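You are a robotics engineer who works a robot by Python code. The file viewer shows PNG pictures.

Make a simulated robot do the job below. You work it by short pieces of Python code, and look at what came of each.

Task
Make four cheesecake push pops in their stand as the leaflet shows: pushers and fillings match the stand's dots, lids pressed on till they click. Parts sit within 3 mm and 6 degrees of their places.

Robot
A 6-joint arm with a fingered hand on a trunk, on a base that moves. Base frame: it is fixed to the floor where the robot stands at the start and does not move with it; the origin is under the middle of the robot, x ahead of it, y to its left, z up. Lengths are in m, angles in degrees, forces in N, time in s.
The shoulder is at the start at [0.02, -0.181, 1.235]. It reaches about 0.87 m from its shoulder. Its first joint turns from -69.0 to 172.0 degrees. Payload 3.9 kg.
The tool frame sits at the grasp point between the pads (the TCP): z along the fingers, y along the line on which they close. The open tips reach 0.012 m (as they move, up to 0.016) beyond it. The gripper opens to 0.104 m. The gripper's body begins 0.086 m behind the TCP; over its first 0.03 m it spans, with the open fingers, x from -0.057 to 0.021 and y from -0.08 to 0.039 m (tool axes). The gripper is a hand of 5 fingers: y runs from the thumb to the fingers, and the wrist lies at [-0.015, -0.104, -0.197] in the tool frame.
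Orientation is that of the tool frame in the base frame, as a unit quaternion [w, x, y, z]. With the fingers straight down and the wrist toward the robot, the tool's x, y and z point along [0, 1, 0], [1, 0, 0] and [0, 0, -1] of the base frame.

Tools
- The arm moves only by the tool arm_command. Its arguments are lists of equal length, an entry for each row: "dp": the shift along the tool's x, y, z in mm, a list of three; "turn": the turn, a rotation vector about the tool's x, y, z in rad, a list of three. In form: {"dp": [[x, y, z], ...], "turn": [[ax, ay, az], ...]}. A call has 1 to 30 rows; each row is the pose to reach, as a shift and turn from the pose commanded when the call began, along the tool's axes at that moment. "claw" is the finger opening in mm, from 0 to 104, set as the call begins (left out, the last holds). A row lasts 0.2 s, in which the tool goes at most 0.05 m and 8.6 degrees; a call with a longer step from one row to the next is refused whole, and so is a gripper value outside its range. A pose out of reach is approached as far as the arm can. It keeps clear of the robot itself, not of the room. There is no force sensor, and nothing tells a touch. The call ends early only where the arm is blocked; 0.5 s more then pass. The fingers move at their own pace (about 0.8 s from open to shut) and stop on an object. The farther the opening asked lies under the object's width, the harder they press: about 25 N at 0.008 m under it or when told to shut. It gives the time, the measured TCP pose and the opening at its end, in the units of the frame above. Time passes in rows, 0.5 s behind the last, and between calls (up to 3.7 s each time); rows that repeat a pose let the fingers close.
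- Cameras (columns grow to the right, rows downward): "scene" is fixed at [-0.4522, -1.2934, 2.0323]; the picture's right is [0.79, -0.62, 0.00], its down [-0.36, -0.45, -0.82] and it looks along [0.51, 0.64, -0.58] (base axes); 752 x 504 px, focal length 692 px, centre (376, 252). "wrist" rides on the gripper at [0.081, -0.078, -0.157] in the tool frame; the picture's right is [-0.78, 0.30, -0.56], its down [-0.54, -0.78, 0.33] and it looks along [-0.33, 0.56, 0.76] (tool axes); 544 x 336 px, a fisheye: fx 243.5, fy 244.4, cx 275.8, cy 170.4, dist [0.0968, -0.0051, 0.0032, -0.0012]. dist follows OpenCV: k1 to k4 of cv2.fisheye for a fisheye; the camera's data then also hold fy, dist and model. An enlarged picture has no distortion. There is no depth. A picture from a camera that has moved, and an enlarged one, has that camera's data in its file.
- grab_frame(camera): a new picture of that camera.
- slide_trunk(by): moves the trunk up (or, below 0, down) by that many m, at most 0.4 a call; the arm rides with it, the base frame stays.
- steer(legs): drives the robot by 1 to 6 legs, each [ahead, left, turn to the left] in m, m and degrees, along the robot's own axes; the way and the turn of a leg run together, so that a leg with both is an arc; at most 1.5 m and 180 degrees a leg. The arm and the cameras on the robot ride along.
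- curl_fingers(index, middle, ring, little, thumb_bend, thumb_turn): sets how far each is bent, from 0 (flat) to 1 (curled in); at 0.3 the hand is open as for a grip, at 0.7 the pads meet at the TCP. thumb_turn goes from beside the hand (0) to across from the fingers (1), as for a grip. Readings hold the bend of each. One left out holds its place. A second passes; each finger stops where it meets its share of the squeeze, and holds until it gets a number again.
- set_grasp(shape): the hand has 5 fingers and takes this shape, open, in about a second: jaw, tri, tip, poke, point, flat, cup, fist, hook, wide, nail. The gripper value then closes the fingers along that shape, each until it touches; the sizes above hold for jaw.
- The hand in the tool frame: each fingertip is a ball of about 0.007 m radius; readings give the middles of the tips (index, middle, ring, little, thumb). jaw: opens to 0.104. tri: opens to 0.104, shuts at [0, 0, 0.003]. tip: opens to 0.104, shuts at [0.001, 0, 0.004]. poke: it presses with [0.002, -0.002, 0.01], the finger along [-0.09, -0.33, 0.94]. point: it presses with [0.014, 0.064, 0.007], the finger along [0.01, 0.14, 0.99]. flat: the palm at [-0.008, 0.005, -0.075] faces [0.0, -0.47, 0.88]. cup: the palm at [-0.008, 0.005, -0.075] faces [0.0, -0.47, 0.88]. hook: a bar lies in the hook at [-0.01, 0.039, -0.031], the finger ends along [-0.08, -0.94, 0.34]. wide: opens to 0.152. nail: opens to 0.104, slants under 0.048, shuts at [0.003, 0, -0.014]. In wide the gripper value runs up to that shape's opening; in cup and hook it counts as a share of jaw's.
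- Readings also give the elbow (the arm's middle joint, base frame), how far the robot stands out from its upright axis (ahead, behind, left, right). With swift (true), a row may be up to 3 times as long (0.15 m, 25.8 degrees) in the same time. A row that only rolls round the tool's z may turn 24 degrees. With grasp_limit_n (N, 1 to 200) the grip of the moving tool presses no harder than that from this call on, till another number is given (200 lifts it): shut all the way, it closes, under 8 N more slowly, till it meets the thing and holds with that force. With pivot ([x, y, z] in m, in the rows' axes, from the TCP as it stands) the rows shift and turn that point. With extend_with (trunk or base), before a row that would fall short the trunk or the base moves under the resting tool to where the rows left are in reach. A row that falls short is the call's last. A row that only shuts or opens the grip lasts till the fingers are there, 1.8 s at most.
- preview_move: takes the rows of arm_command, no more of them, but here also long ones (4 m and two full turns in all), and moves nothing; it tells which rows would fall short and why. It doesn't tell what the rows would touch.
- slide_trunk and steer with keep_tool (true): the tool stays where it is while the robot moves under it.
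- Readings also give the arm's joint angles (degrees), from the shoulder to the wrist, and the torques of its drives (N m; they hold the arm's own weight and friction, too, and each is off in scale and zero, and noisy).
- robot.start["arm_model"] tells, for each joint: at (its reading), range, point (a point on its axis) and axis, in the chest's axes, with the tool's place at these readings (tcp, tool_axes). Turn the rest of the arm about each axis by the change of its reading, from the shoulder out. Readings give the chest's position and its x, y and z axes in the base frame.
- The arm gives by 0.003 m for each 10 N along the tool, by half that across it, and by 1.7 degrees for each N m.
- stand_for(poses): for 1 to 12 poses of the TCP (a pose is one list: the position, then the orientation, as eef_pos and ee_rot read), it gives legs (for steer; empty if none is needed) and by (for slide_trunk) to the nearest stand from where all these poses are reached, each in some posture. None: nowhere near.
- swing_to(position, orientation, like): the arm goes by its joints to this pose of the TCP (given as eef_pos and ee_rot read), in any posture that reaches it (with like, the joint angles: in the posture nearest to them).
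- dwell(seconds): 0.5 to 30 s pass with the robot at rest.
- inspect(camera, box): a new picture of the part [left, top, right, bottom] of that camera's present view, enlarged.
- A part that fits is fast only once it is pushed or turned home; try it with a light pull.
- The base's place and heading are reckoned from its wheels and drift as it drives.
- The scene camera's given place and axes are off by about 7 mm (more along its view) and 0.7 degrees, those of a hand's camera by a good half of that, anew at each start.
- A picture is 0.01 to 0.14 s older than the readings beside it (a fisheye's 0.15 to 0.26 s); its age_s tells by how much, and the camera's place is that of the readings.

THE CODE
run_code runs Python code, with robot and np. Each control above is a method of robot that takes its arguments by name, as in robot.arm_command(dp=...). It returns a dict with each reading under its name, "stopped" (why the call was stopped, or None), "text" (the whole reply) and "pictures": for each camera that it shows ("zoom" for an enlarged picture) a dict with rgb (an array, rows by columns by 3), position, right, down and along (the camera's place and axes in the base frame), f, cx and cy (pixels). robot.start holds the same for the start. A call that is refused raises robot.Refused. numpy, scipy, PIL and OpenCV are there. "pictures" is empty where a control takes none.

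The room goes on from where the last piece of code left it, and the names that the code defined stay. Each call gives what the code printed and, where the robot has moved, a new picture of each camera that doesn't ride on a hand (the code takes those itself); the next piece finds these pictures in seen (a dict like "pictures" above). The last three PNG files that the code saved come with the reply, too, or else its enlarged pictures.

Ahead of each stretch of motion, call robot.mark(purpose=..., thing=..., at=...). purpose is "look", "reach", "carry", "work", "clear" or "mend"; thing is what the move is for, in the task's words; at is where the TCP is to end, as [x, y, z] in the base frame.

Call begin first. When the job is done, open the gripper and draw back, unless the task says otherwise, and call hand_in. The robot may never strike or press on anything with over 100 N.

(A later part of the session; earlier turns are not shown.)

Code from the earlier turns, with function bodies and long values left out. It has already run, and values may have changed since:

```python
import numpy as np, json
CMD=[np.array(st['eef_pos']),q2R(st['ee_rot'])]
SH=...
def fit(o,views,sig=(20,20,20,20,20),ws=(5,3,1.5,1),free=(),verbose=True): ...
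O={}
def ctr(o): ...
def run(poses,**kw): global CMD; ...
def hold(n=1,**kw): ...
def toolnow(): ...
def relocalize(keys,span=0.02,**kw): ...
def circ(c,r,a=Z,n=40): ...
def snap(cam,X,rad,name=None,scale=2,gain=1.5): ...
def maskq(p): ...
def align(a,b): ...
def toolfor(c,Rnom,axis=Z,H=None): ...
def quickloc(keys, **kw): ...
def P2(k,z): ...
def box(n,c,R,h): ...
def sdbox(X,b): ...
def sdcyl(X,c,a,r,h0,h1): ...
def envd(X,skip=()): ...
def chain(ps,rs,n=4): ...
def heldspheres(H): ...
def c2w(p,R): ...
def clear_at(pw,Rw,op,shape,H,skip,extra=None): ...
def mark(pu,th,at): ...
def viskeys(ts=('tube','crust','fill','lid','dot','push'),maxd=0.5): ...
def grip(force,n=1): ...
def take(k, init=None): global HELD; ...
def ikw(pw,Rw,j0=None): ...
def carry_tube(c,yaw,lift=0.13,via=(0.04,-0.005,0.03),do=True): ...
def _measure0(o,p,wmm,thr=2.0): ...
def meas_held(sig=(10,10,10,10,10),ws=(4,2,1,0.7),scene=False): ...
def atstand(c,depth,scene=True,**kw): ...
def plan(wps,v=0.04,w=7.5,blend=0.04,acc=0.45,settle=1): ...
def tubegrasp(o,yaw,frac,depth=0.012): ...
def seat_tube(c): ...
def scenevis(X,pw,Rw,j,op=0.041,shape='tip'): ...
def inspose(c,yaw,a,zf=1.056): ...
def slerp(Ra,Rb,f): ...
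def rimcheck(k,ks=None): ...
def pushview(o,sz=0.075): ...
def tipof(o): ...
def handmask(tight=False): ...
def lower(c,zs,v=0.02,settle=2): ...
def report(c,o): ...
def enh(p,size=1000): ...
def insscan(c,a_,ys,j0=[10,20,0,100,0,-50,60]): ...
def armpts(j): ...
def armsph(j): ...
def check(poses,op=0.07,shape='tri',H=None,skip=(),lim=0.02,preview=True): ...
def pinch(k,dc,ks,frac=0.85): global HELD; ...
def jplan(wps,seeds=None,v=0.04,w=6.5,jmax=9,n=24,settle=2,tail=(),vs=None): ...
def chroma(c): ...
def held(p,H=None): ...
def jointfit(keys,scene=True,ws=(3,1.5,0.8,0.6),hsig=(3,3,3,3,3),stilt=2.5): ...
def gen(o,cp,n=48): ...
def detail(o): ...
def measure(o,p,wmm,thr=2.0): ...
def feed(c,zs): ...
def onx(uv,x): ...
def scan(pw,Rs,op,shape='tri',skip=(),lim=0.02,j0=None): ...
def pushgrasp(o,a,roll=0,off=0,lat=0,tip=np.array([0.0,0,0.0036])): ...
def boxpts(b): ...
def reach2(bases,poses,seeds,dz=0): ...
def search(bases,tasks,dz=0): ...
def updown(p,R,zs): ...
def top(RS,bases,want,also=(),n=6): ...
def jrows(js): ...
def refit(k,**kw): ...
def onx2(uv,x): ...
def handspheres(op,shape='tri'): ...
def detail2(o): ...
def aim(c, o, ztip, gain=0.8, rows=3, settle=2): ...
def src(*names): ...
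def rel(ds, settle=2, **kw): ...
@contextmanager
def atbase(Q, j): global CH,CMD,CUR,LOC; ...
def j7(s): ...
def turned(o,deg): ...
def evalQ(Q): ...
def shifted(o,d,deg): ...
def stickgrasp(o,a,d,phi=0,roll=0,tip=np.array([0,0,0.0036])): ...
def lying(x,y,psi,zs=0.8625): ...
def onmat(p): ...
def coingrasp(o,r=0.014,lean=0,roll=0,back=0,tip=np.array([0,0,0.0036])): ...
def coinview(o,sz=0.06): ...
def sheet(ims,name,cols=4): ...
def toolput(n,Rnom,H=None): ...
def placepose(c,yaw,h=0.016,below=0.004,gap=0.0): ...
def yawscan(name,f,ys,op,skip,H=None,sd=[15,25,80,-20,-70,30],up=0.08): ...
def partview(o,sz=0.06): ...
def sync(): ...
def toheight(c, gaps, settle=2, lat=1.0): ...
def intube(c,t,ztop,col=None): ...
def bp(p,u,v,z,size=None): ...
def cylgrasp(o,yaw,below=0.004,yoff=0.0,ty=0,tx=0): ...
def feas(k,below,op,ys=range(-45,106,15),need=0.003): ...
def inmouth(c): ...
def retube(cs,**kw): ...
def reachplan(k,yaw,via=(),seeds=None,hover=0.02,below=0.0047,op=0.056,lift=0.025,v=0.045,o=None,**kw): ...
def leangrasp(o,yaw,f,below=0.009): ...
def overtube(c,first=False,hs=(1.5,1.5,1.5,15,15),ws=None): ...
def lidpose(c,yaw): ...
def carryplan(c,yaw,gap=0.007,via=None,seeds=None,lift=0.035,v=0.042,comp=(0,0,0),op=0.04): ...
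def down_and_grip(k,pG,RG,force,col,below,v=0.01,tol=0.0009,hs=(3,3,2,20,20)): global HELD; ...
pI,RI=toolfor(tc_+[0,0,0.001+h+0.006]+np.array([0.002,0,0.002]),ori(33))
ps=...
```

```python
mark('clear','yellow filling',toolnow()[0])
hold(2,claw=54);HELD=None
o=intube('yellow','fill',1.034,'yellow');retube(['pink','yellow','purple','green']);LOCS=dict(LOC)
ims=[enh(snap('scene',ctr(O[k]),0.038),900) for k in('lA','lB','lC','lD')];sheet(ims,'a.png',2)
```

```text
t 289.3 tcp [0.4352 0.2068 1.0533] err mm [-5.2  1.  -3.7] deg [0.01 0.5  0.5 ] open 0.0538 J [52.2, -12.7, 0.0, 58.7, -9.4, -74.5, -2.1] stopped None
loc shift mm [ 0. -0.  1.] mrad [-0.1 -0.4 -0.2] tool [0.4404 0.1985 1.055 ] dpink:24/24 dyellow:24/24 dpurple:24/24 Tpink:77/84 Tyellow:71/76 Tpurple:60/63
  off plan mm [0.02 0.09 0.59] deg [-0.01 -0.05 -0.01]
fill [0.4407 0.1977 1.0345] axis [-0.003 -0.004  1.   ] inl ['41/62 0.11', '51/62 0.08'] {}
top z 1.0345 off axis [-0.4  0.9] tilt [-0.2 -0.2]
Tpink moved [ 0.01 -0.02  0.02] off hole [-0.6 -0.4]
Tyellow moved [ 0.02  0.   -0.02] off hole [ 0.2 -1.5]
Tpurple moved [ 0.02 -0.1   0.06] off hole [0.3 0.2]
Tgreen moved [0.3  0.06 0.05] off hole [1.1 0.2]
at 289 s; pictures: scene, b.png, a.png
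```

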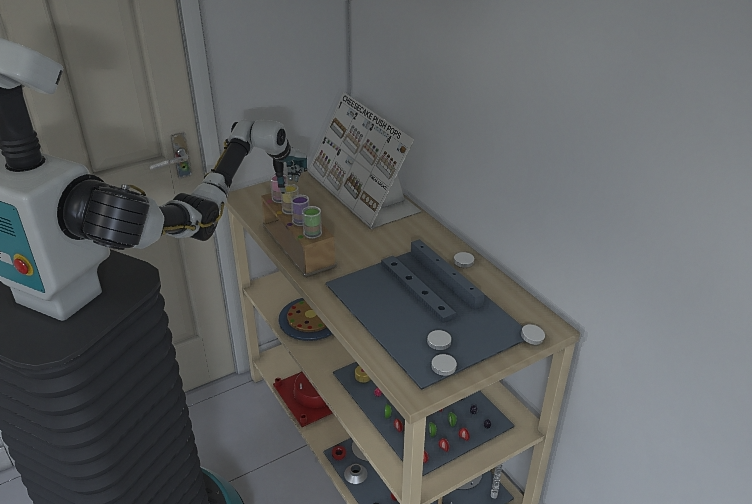

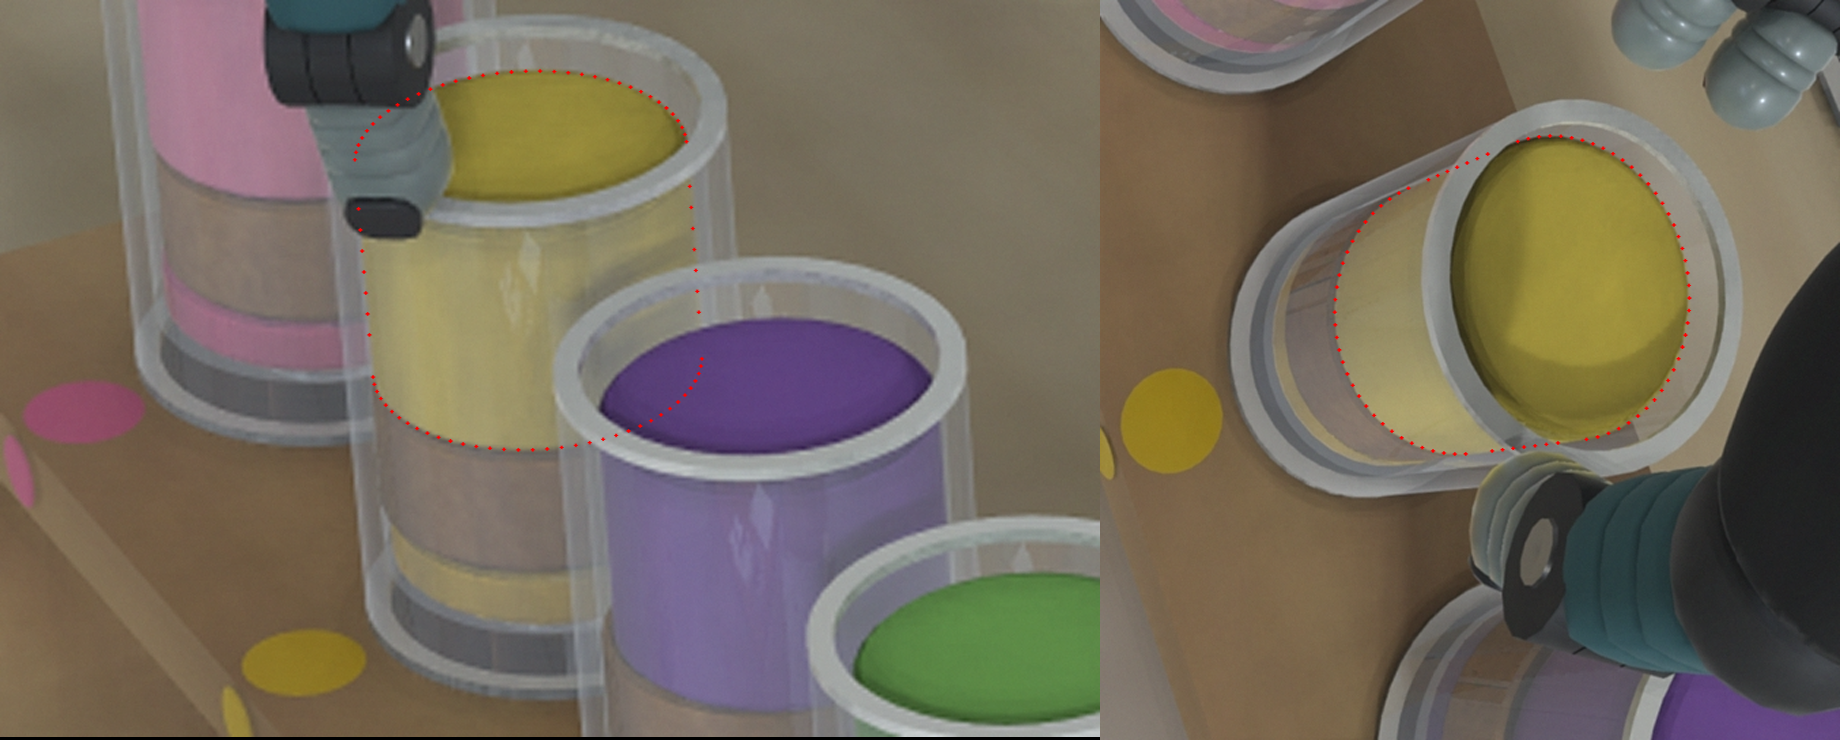

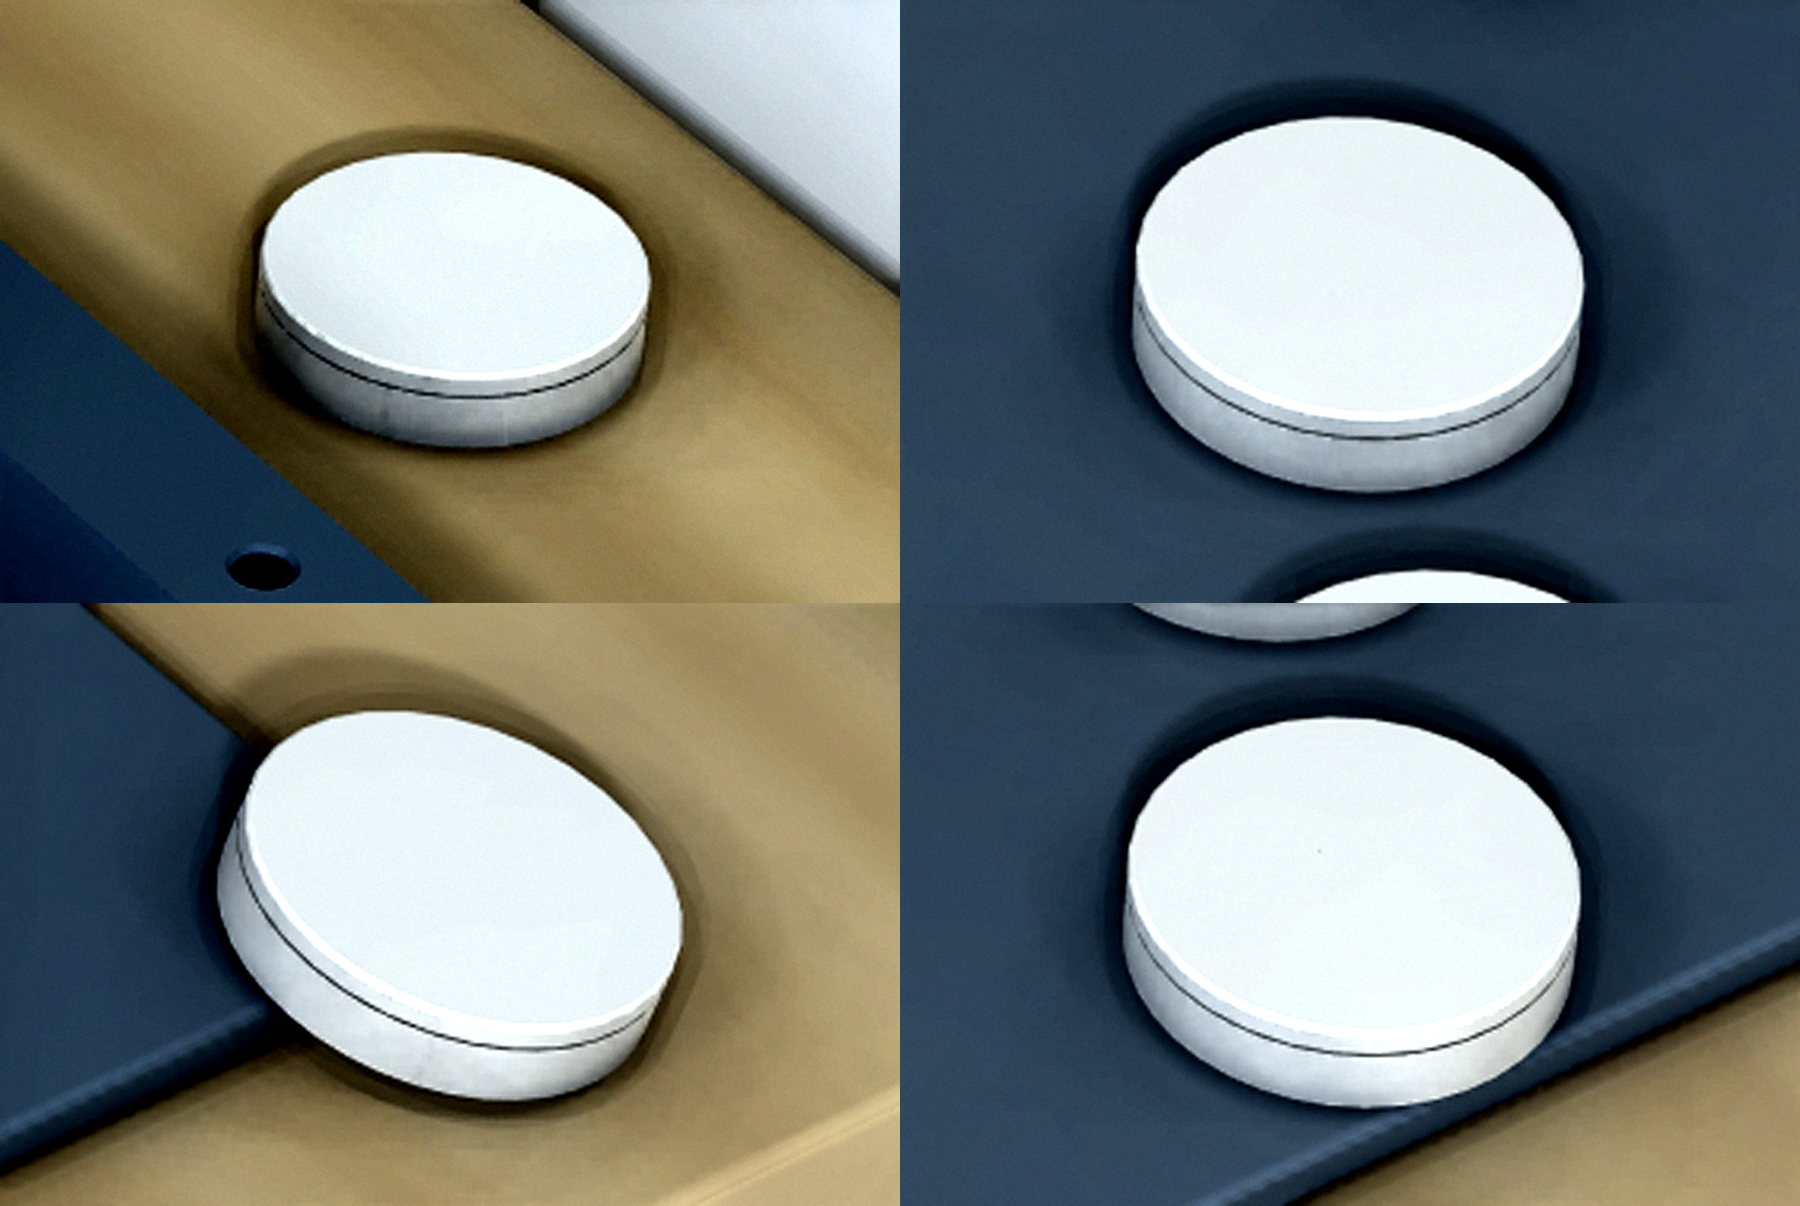

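```python
for k in('lB','lD'):
    p=snap('scene',ctr(O[k]),0.04);o_=fit(O[k],[p],sig=(2,2,0.2,2,2),ws=(2,1,0.6));print(np.round((o_['c']-O[k]['c'])*1e3,1))
yawscan('lB',lambda y:cylgrasp(O['lB'],y,0.004),[-35,-25,-15,-5,5],0.07,('lB','table','mat'),up=0.06)
for c in('purple','green'): yawscan(c,lambda y:lidpose(c,y),[-15,-5,5,15,25],0.07,('T'+c,),up=0.04)
ps,pG,RG=reachplan('lB',-15,via=[([0.465,0.02,1.08],0.35),([0.485,-0.24,1.0],0.85)],op=0.07,below=0.004,hover=0.02)
```

```text
lB [ 0.4676 -0.408   0.882 ] axis [-0.001 -0.001  1.   ] inl ['54/54 0.02'] {}
[ 0. -0.  0.]
lD [ 0.4174 -0.4771  0.8819] axis [-0.001 -0.001  1.   ] inl ['54/54 0.03'] {}
[-0. -0.  0.]
lB -35 m25 [27, 39, 45, 9, -50, 45] {} vis [8.]
lB -25 m28 [25, 41, 48, 18, -47, 32] {} vis [12.]
lB -15 m28 [24, 43, 48, 28, -45, 18] {} vis [15.]
lB -5 m26 [25, 44, 46, 40, -44, 1] {} vis [14.]
lB 5 m20 [29, 46, 40, 51, -45, -19] {} vis [11.]
purple -15 m8 [46, -15, 62, -37, -82, 45] {} vis [19.]
purple -5 m9 [44, -13, 67, -31, -80, 34] {} vis [17.]
purple 5 m11 [43, -12, 71, -24, -79, 23] {} vis [14.]
purple 15 m13 [42, -10, 73, -17, -79, 12] {} vis [11.]
purple 25 m15 [42, -8, 75, -8, -80, 2] {} vis [8.]
green -15 m14 [39, -9, 78, -32, -87, 37] {} vis [19.]
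green -5 m16 [37, -7, 81, -25, -86, 27] {} vis [17.]
green 5 m18 [36, -5, 84, -17, -85, 18] {} vis [14.]
green 15 m20 [36, -3, 86, -9, -85, 9] {} vis [11.]
green 25 m23 [36, 0, 88, 0, -86, 0] {} vis [7.]
rows 21 ik err 0.0 margin 10 max step [3. 5. 6. 4. 5. 4.] end [ 22.  45.  53.  29. -48.  20.]
  near: {'lB': '14mm middle r18', 'Tpink': '17mm index r0', 'Tyellow': '16mm thumb r0', 'Tpurple': '26mm thumb r0'}
   every row is in reach
at 289 s; pictures: scene, 1523_zoom.png, 1524_zoom.png
```

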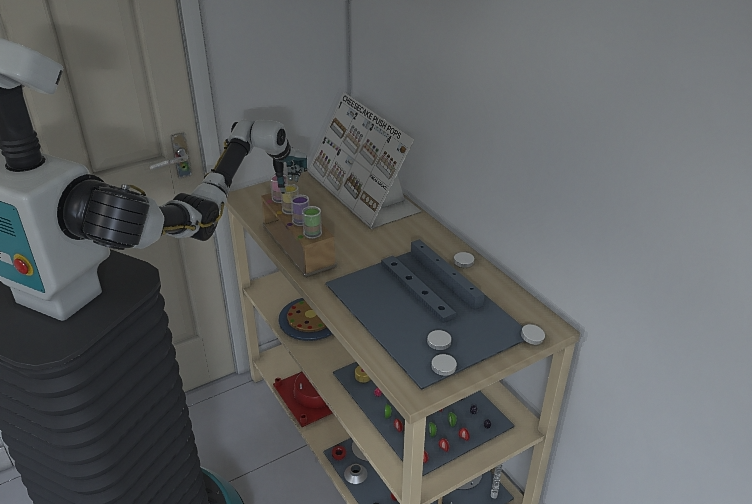

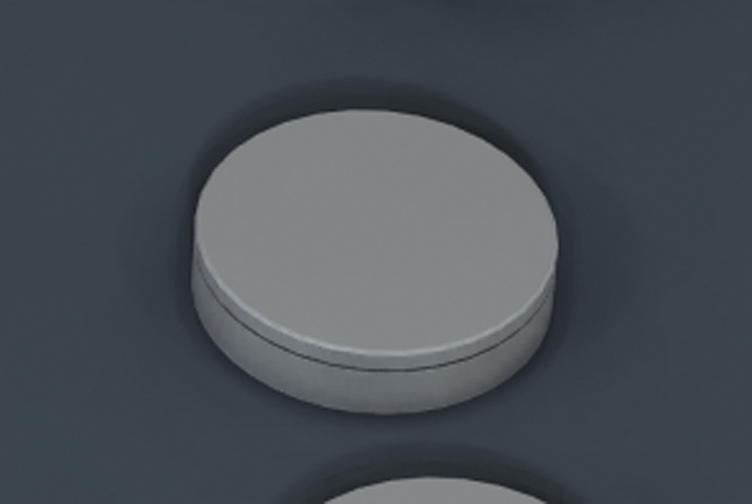

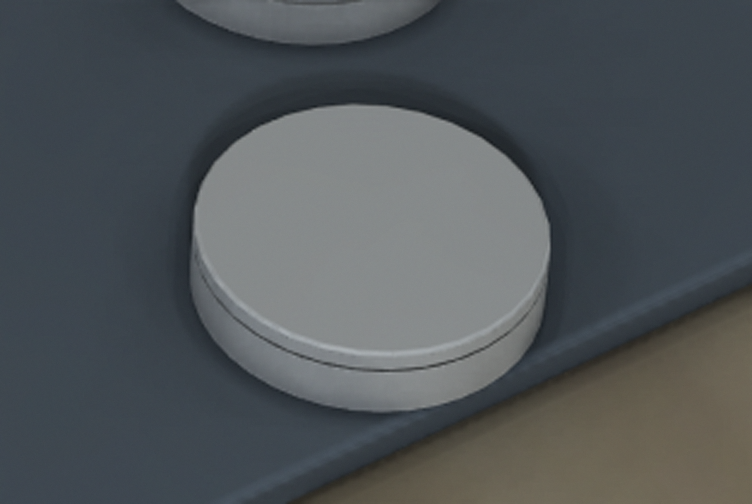

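```python
mark('reach','lid',pG)
run(ps,claw=70)
ks=viskeys(maxd=0.35);print(ks);V=relocalize(ks,span=0.01)
hv=toolnow()[0]-pG-[0,0,0.02];print('hover off',np.round(hv*1e3,1));partview(O['lB'])
```

```text
t 293.6 tcp [ 0.4742 -0.4002  0.9021] err mm [-2.7  0.  -1.7] deg [-0.12  0.52  0.4 ] open 0.0693 J [22.7, 44.5, 0.0, 53.3, 28.3, -49.5, 19.6] stopped None
['lB', 'lD']
coarse [ 0.001 -0.001  0.   ]
loc shift mm [-1.5  1.4  0.9] mrad [-0.8  0.5  2.2] tool [ 0.4699 -0.4074  0.9035] lB:45/45 lD:33/33
hover off [2.3 0.6 1.7]
tips rel. top centre (tool x, y, down) [[10.6, 45.4, -17.4], [-8.2, 44.3, -17.4], [1.6, -40.7, -17.2]]
at 294 s; pictures: scene, b.png
```

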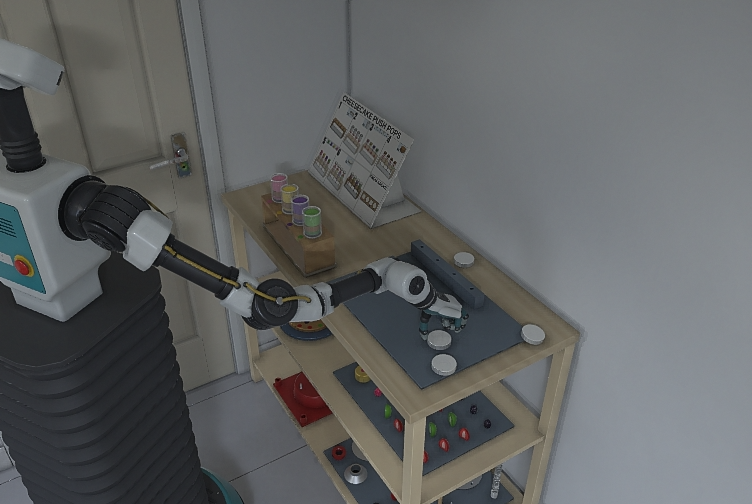

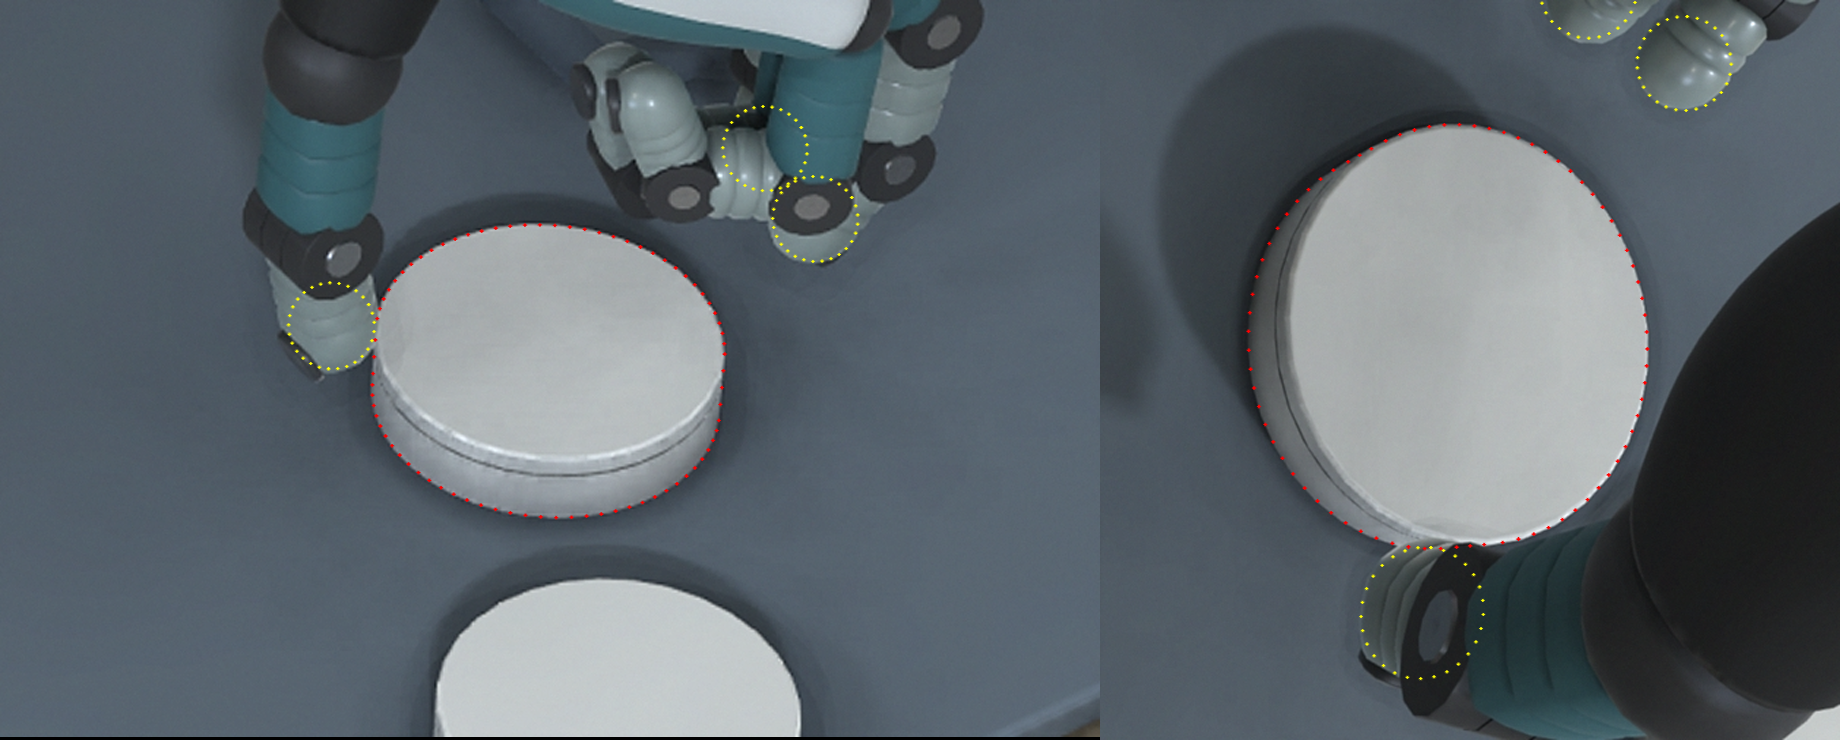

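```python
o=down_and_grip('lB',pG,RG,12,None,0.004,v=0.009,hs=(2,2,1,10,10))
```

```text
t 295.7 tcp [ 0.4735 -0.3998  0.881 ] err mm [-1.1  1.1 -1. ] deg [-0.48  0.28  0.45] open 0.0693 J [24.1, 42.8, 0.0, 48.8, 27.4, -46.3, 17.9] stopped None
loc shift mm [ 0.6 -1.   1.4] mrad [-0.1 -0.3 -1.7] tool [ 0.468  -0.4073  0.8822] lB:36/36 lD:33/33
  off plan mm [0.42 0.75 0.37] deg [-0.37 -0.16  0.01]
left to go mm [-0.4 -0.7 -0.4]
t 297.5 tcp [ 0.4733 -0.4001  0.8811] err mm [-1.2  1.4 -0.9] deg [-0.48  0.28  0.45] open 0.05 J [24.0, 42.8, 0.0, 48.9, 27.5, -46.3, 17.9] stopped None
held [ 0.4674 -0.408   0.882 ] axis [-0.004  0.003  1.   ] inl ['25/54 0.06', '41/54 0.04'] {}
held in tool [-0.3  -0.41  0.21] [-0.0034 -0.0004 -1.    ]
tips rel. top centre (tool x, y, down) [[8.8, 32.5, 3.6], [-9.1, 32.3, 3.7], [0.4, -34.7, 2.6]]
at 297 s; pictures: scene, b.png
```

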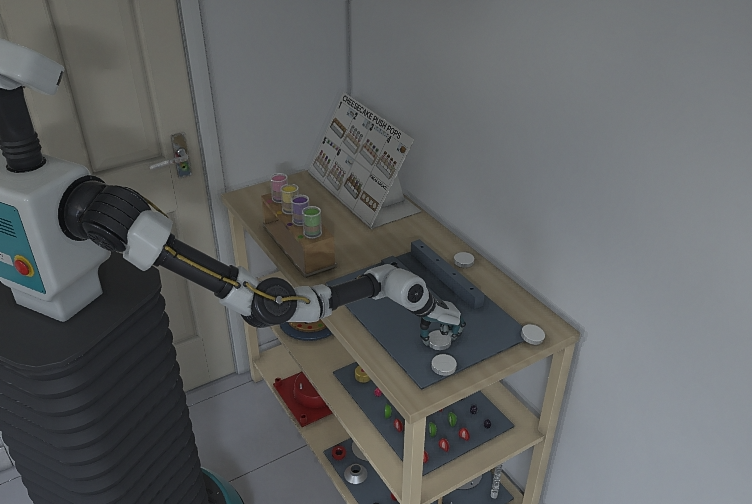

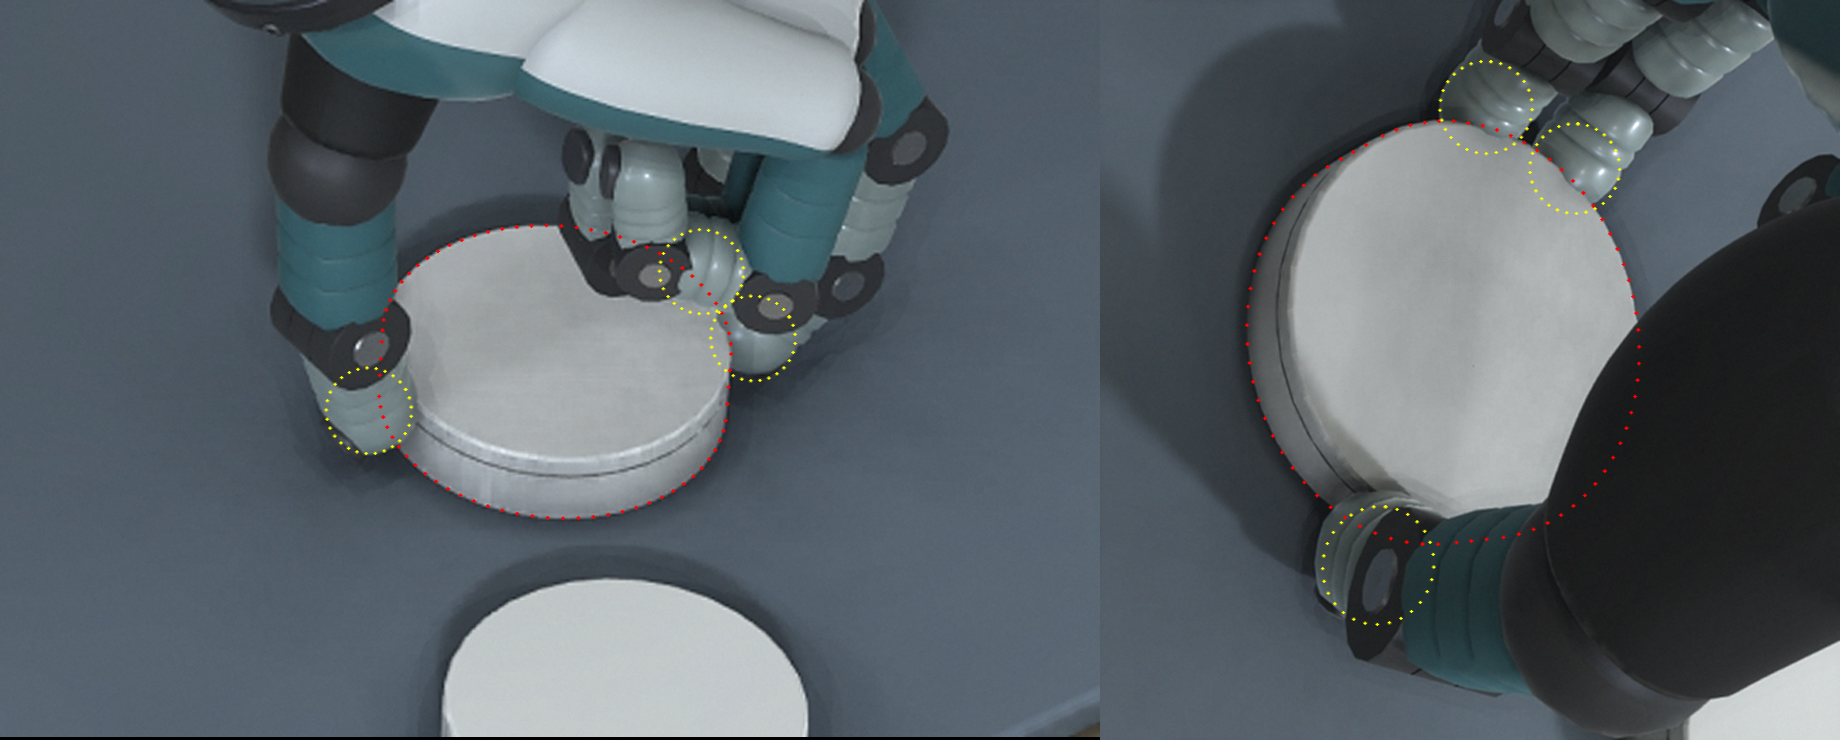

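```python
print(SH['lid'],SH['tube'])
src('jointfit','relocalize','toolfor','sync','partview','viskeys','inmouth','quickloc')
for c,yaw in(('purple',10),('purple',15),('purple',20),('green',15)):
    print(c,yaw);ps,pI,RI=carryplan(c,yaw,gap=0.006,via=[([0.485,-0.24,1.0],0.2),([0.46,0.0,1.08],0.7)],comp=(-0.002,-0.001,-0.0015),op=0.058)
print(toolnow()[0])
p=robot.grab_frame(camera='scene')['pictures']['scene'];w=robot.grab_frame(camera='wrist')['pictures']['wrist']
sheet([enh(p,1000),enh(w,800)],'a.png',2)
```

```text
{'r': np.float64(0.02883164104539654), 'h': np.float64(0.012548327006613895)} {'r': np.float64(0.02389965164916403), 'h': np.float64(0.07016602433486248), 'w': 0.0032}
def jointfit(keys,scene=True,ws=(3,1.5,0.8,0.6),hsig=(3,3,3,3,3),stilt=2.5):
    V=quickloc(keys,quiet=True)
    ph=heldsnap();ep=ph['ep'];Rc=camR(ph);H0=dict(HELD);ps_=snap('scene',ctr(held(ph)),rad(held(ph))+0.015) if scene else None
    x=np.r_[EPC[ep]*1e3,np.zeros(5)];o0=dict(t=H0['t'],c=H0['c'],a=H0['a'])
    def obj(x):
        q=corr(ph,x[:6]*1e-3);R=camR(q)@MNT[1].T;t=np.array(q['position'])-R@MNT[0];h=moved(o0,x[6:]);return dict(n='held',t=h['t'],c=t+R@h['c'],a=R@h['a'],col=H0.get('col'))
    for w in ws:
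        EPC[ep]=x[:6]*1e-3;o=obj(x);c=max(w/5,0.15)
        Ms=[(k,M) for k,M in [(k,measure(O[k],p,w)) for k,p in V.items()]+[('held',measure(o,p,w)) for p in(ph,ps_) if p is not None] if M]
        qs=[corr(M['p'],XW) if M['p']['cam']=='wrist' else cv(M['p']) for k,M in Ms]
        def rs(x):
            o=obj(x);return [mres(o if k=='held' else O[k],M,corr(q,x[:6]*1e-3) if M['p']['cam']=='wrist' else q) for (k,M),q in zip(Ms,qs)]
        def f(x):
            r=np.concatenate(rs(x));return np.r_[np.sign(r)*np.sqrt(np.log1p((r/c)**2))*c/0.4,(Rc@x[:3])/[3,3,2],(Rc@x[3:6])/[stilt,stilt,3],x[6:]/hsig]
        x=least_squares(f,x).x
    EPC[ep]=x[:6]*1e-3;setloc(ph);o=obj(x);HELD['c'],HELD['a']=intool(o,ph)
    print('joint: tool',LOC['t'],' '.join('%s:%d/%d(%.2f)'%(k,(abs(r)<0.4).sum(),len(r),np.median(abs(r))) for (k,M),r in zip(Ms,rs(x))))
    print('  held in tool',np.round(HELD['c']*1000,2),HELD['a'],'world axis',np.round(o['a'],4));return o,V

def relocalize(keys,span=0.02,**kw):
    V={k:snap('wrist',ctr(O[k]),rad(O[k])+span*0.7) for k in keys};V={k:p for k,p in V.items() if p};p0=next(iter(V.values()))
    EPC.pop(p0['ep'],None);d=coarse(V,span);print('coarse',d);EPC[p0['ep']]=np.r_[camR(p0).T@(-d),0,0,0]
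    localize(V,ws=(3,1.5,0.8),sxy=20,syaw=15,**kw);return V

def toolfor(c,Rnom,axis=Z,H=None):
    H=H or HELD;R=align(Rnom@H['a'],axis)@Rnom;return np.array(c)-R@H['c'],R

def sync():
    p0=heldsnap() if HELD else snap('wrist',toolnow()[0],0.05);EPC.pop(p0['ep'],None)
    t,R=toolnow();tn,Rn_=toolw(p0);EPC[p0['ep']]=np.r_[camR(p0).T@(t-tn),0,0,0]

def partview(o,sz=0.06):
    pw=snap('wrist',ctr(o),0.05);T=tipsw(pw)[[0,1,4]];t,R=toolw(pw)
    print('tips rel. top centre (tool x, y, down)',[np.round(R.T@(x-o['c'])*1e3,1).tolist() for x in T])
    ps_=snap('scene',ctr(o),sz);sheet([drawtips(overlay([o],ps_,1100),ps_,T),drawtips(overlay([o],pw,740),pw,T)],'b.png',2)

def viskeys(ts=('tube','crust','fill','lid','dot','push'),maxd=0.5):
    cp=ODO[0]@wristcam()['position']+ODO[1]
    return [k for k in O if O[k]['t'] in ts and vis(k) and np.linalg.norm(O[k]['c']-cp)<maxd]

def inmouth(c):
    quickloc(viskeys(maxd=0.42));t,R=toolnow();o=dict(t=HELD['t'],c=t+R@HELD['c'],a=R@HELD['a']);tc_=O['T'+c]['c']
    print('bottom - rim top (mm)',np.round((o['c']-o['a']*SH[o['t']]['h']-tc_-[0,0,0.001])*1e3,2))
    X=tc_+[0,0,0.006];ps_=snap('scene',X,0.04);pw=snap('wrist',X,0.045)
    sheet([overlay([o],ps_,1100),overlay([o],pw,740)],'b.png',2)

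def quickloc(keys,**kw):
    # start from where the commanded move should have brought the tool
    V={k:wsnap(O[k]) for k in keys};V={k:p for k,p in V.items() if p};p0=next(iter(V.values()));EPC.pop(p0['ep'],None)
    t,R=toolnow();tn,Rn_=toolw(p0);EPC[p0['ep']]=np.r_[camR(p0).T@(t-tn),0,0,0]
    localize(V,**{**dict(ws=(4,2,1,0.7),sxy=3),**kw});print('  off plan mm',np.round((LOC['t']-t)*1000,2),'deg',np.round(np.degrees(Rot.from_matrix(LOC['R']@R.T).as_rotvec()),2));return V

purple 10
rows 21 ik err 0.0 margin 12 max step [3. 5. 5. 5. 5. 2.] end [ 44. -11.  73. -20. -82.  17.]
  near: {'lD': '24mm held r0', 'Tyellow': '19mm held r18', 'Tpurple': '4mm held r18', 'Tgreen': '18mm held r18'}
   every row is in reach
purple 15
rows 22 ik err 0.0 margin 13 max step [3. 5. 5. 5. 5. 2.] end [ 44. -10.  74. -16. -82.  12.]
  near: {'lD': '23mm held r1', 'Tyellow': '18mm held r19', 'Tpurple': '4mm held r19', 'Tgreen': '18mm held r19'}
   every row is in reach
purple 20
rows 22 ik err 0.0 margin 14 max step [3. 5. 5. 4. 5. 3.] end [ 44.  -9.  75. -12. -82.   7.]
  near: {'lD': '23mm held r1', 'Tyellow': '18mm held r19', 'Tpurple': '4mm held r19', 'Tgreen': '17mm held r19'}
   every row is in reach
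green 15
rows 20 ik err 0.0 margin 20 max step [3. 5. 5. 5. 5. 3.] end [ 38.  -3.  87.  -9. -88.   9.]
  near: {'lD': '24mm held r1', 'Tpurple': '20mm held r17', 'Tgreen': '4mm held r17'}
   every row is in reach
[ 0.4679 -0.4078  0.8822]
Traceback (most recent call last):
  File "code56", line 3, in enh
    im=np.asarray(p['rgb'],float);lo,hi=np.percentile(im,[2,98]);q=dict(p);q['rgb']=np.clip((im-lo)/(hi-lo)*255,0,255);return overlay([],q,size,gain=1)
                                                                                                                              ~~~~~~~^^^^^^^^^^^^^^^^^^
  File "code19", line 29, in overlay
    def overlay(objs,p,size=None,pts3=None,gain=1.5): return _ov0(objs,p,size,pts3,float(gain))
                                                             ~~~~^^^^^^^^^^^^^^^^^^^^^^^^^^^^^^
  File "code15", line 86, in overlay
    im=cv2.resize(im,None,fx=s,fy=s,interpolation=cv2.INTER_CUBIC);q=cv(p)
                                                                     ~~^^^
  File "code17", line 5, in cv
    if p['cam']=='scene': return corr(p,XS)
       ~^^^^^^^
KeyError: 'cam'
at 297 s; pictures: scene
```

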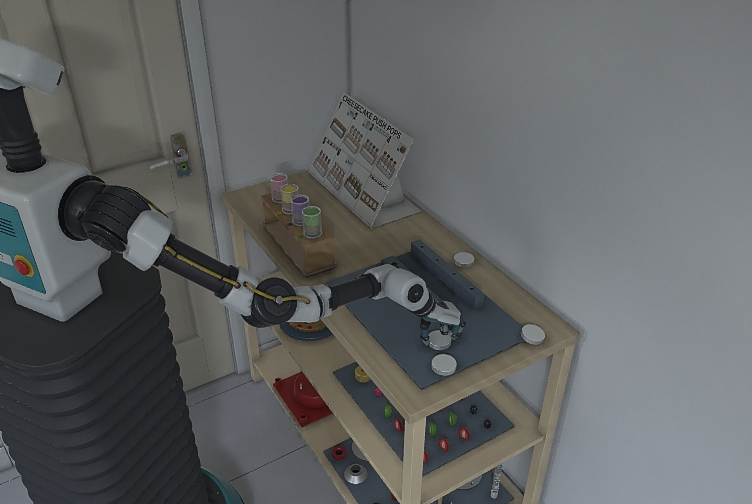

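```python
ps,pI,RI=carryplan('purple',15,gap=0.007,via=[([0.485,-0.24,1.0],0.2),([0.46,0.0,1.08],0.7)],comp=(0.002,0.001,0.0015),op=0.058)
mark('carry','lid',pI);r=run(ps)
o,d=overtube('purple',True,hs=(2,2,2,20,20),ws=(3,2,1.2,0.9))
```

```text
rows 22 ik err 0.0 margin 13 max step [3. 5. 5. 5. 5. 2.] end [ 45. -10.  73. -16. -82.  12.]
  near: {'lD': '24mm held r1', 'Tyellow': '18mm held r19', 'Tpurple': '9mm held r19', 'Tgreen': '21mm held r19'}
   every row is in reach
t 302.1 tcp [0.4264 0.1361 1.0588] err mm [-4.7  1.5 -3.1] deg [-0.41  0.34  0.78] open 0.0498 J [44.5, -10.1, 0.0, 73.7, -15.8, -82.1, 11.3] stopped None
coarse [-0.001  0.003  0.   ]
loc shift mm [ 0.3 -1.5  1.7] mrad [0.1 0.3 1.7] tool [0.4308 0.1268 1.0597] dpink:24/24 dyellow:24/24 dpurple:24/24 dgreen:24/24 Tpink:80/88 Tyellow:66/79 Tpurple:36/43 Tgreen:45/47
  off plan mm [-0.02  0.02  0.09] deg [-0.03 -0.   -0.01]
joint: tool [0.4308 0.1268 1.0597] dpink:24/24(0.09) dyellow:24/24(0.03) dpurple:24/24(0.04) dgreen:24/24(0.20) Tpink:81/88(0.04) Tyellow:64/79(0.05) Tpurple:35/40(0.10) Tgreen:45/47(0.12) held:24/25(0.17) held:36/41(0.04)
  held in tool [-0.16 -0.55  0.84] [ 0.0093 -0.0025 -1.    ] world axis [-0.0036  0.0058  1.    ]
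bottom - rim top (mm) [ 0.25 -0.97  5.62] tilt deg [-0.2  0.3]
at 302 s; pictures: scene, b.png
```

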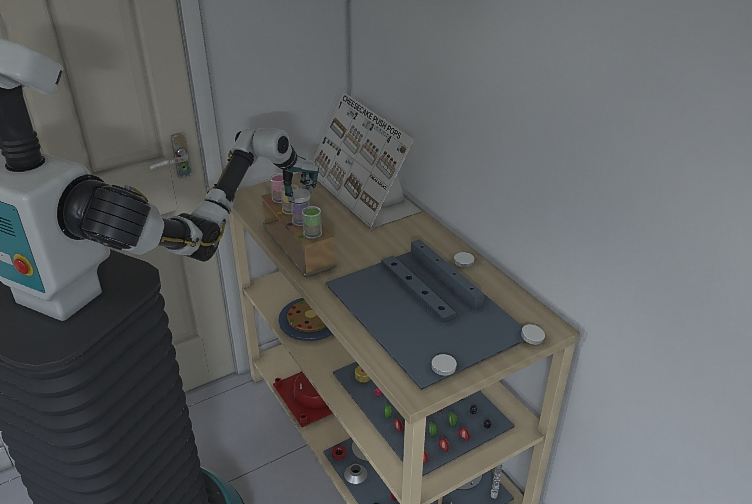

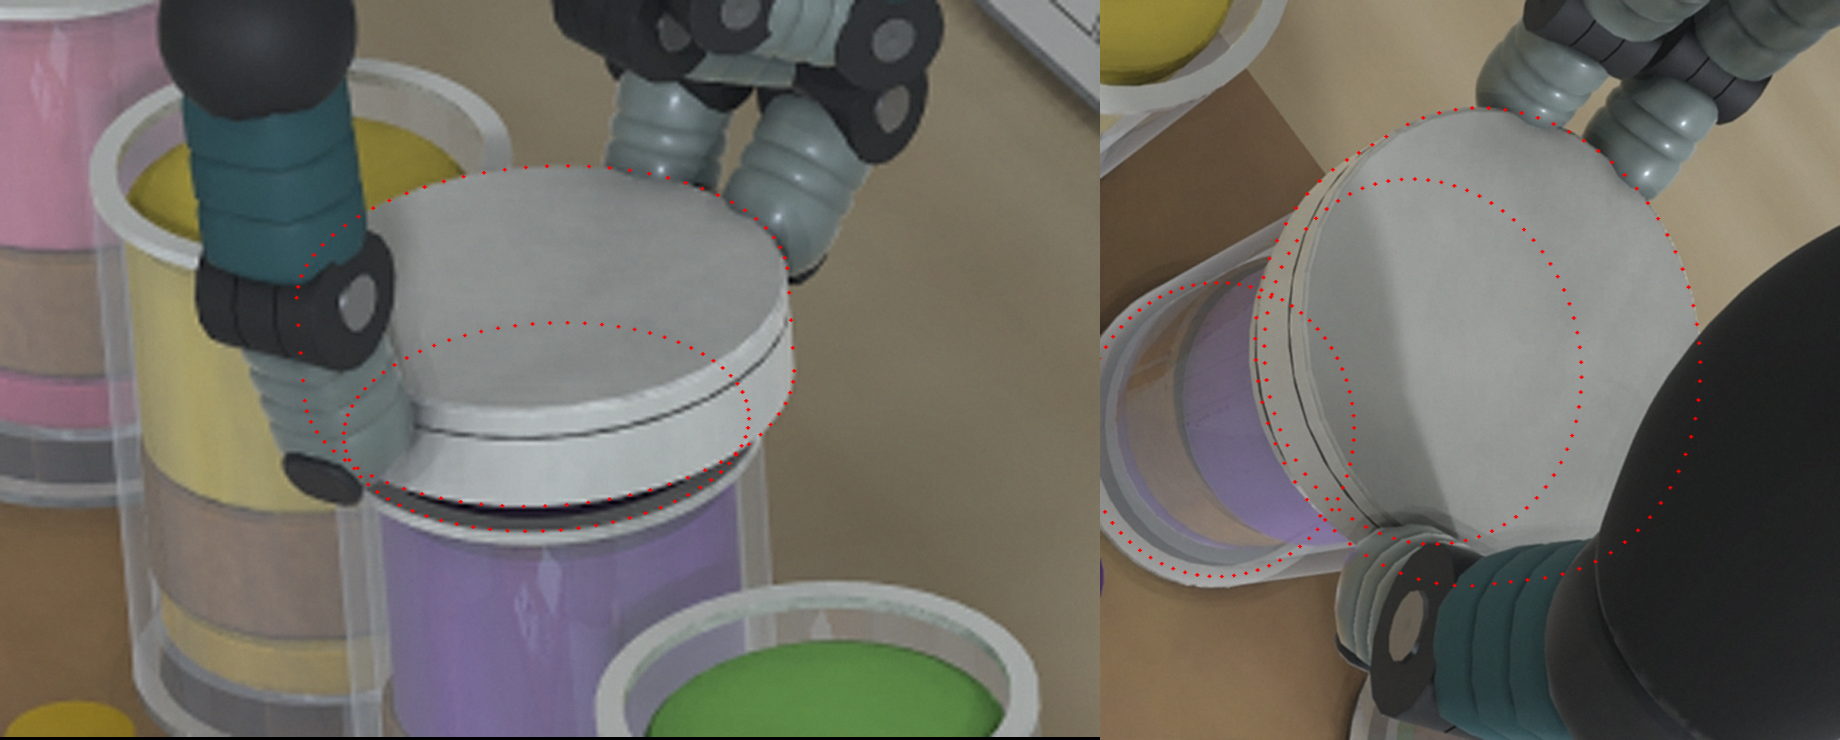

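```python
r=toheight('purple',[0.0015],lat=0.9)
o,d=overtube('purple',hs=(1,1,1,10,10),ws=(2,1.2,0.9))
```

```text
t 303.0 tcp [0.4261 0.1367 1.0555] err mm [-4.8  1.3 -2.2] deg [-0.32  0.68  0.62] open 0.0498 J [44.4, -10.0, 0.0, 73.4, -15.3, -82.0, 11.6] stopped None
  off plan mm [-0.57  0.42  0.36] deg [0.06 0.26 0.01]
joint: tool [0.43  0.128 1.056] dpink:24/24(0.08) dyellow:24/24(0.04) dpurple:24/24(0.04) dgreen:24/24(0.23) Tpink:80/85(0.03) Tyellow:68/78(0.05) Tpurple:36/42(0.10) Tgreen:43/45(0.12) held:25/25(0.05) held:35/38(0.07)
  held in tool [-0.19 -0.49  0.5 ] [ 0.0086  0.0042 -1.    ] world axis [ 0.011  -0.      0.9999]
bottom - rim top (mm) [-0.65  0.32  2.19] tilt deg [ 0.6 -0. ]
at 303 s; pictures: scene, b.png
```

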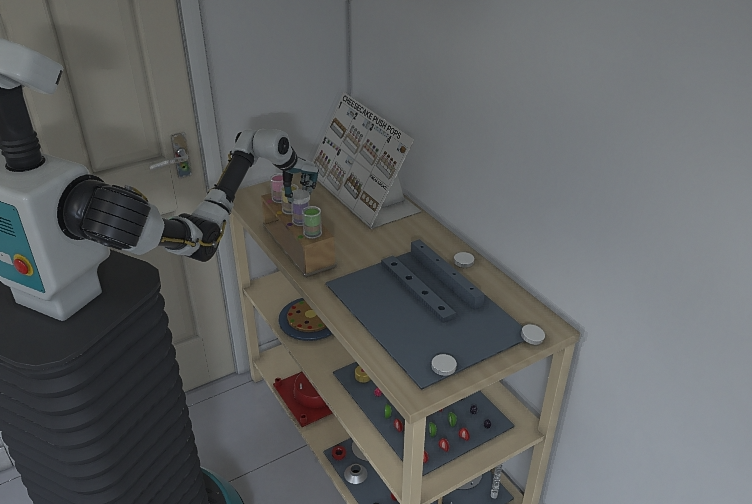

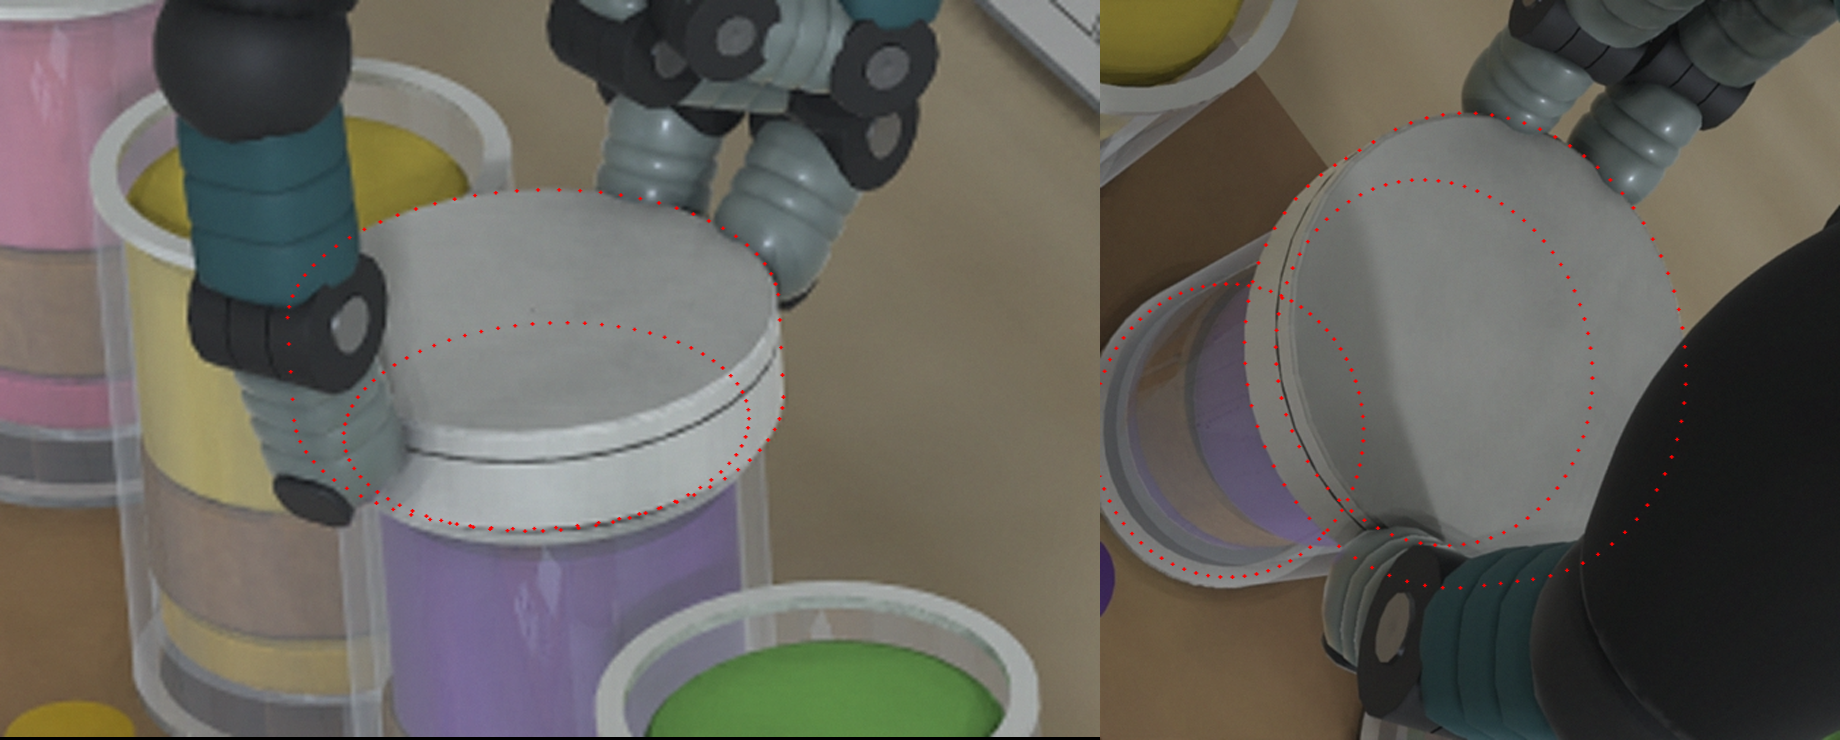

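```python
print([k for k in CUR.keys()])
T0=np.array(CUR.get('torques',CUR.get('joint torques',[0]*7)),float);e0=np.array(CUR['eef_pos'])-CMD[0];print(T0,e0)
r=rel([[0.0004,-0.0001,-0.003],[0.0005,-0.0002,-0.007],[0.0005,-0.0002,-0.0105]],settle=2)
print(np.array(r.get('torques',r.get('joint torques',[0]*7)),float)-T0,(np.array(CUR['eef_pos'])-CMD[0]-e0)*1e3)
o,d=overtube('purple',hs=(1,1,3,20,20),ws=(3,2,1.2,0.9))
```

```text
['stopped', 'text', 'time_s', 'eef_pos', 'ee_rot', 'opening', 'shape', 'bend', 'fingertips', 'joint angles', 'joint torques', 'elbow', "joints allow a turn about the tool's z of", 'trunk travel left (down, up)', 'robot x, y, heading', 'stands out', 'chest position', 'chest axes', 'pictures']
[20.16 -3.67  2.11  7.51 -0.68  1.08  0.1 ] [-0.0048  0.0013 -0.0022]
t 304.7 tcp [0.4265 0.1365 1.0444] err mm [-5.   1.3 -2.8] deg [-0.23  0.61  0.62] open 0.0498 J [43.5, -9.8, 0.0, 72.9, -15.3, -80.5, 11.8] stopped None
[-2.07  1.35 -0.22 -0.95  0.22 -0.34 -0.1 ] [-0.103  -0.0077 -0.6   ]
  off plan mm [-0.57  0.52  0.75] deg [-0.03 -0.06 -0.01]
joint: tool [0.43   0.1283 1.0462] dpink:24/24(0.13) dyellow:24/24(0.06) dpurple:24/24(0.02) dgreen:24/24(0.18) Tpink:78/85(0.05) Tyellow:68/84(0.08) Tpurple:30/33(0.05) held:25/25(0.03) held:39/40(0.04)
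  held in tool [-0.49 -0.13  1.06] [ 0.0066 -0.0066 -1.    ] world axis [ 0.0003 -0.0043  1.    ]
bottom - rim top (mm) [-0.15  0.5  -8.13] tilt deg [ 0.  -0.2]
at 305 s; pictures: scene, b.png
```

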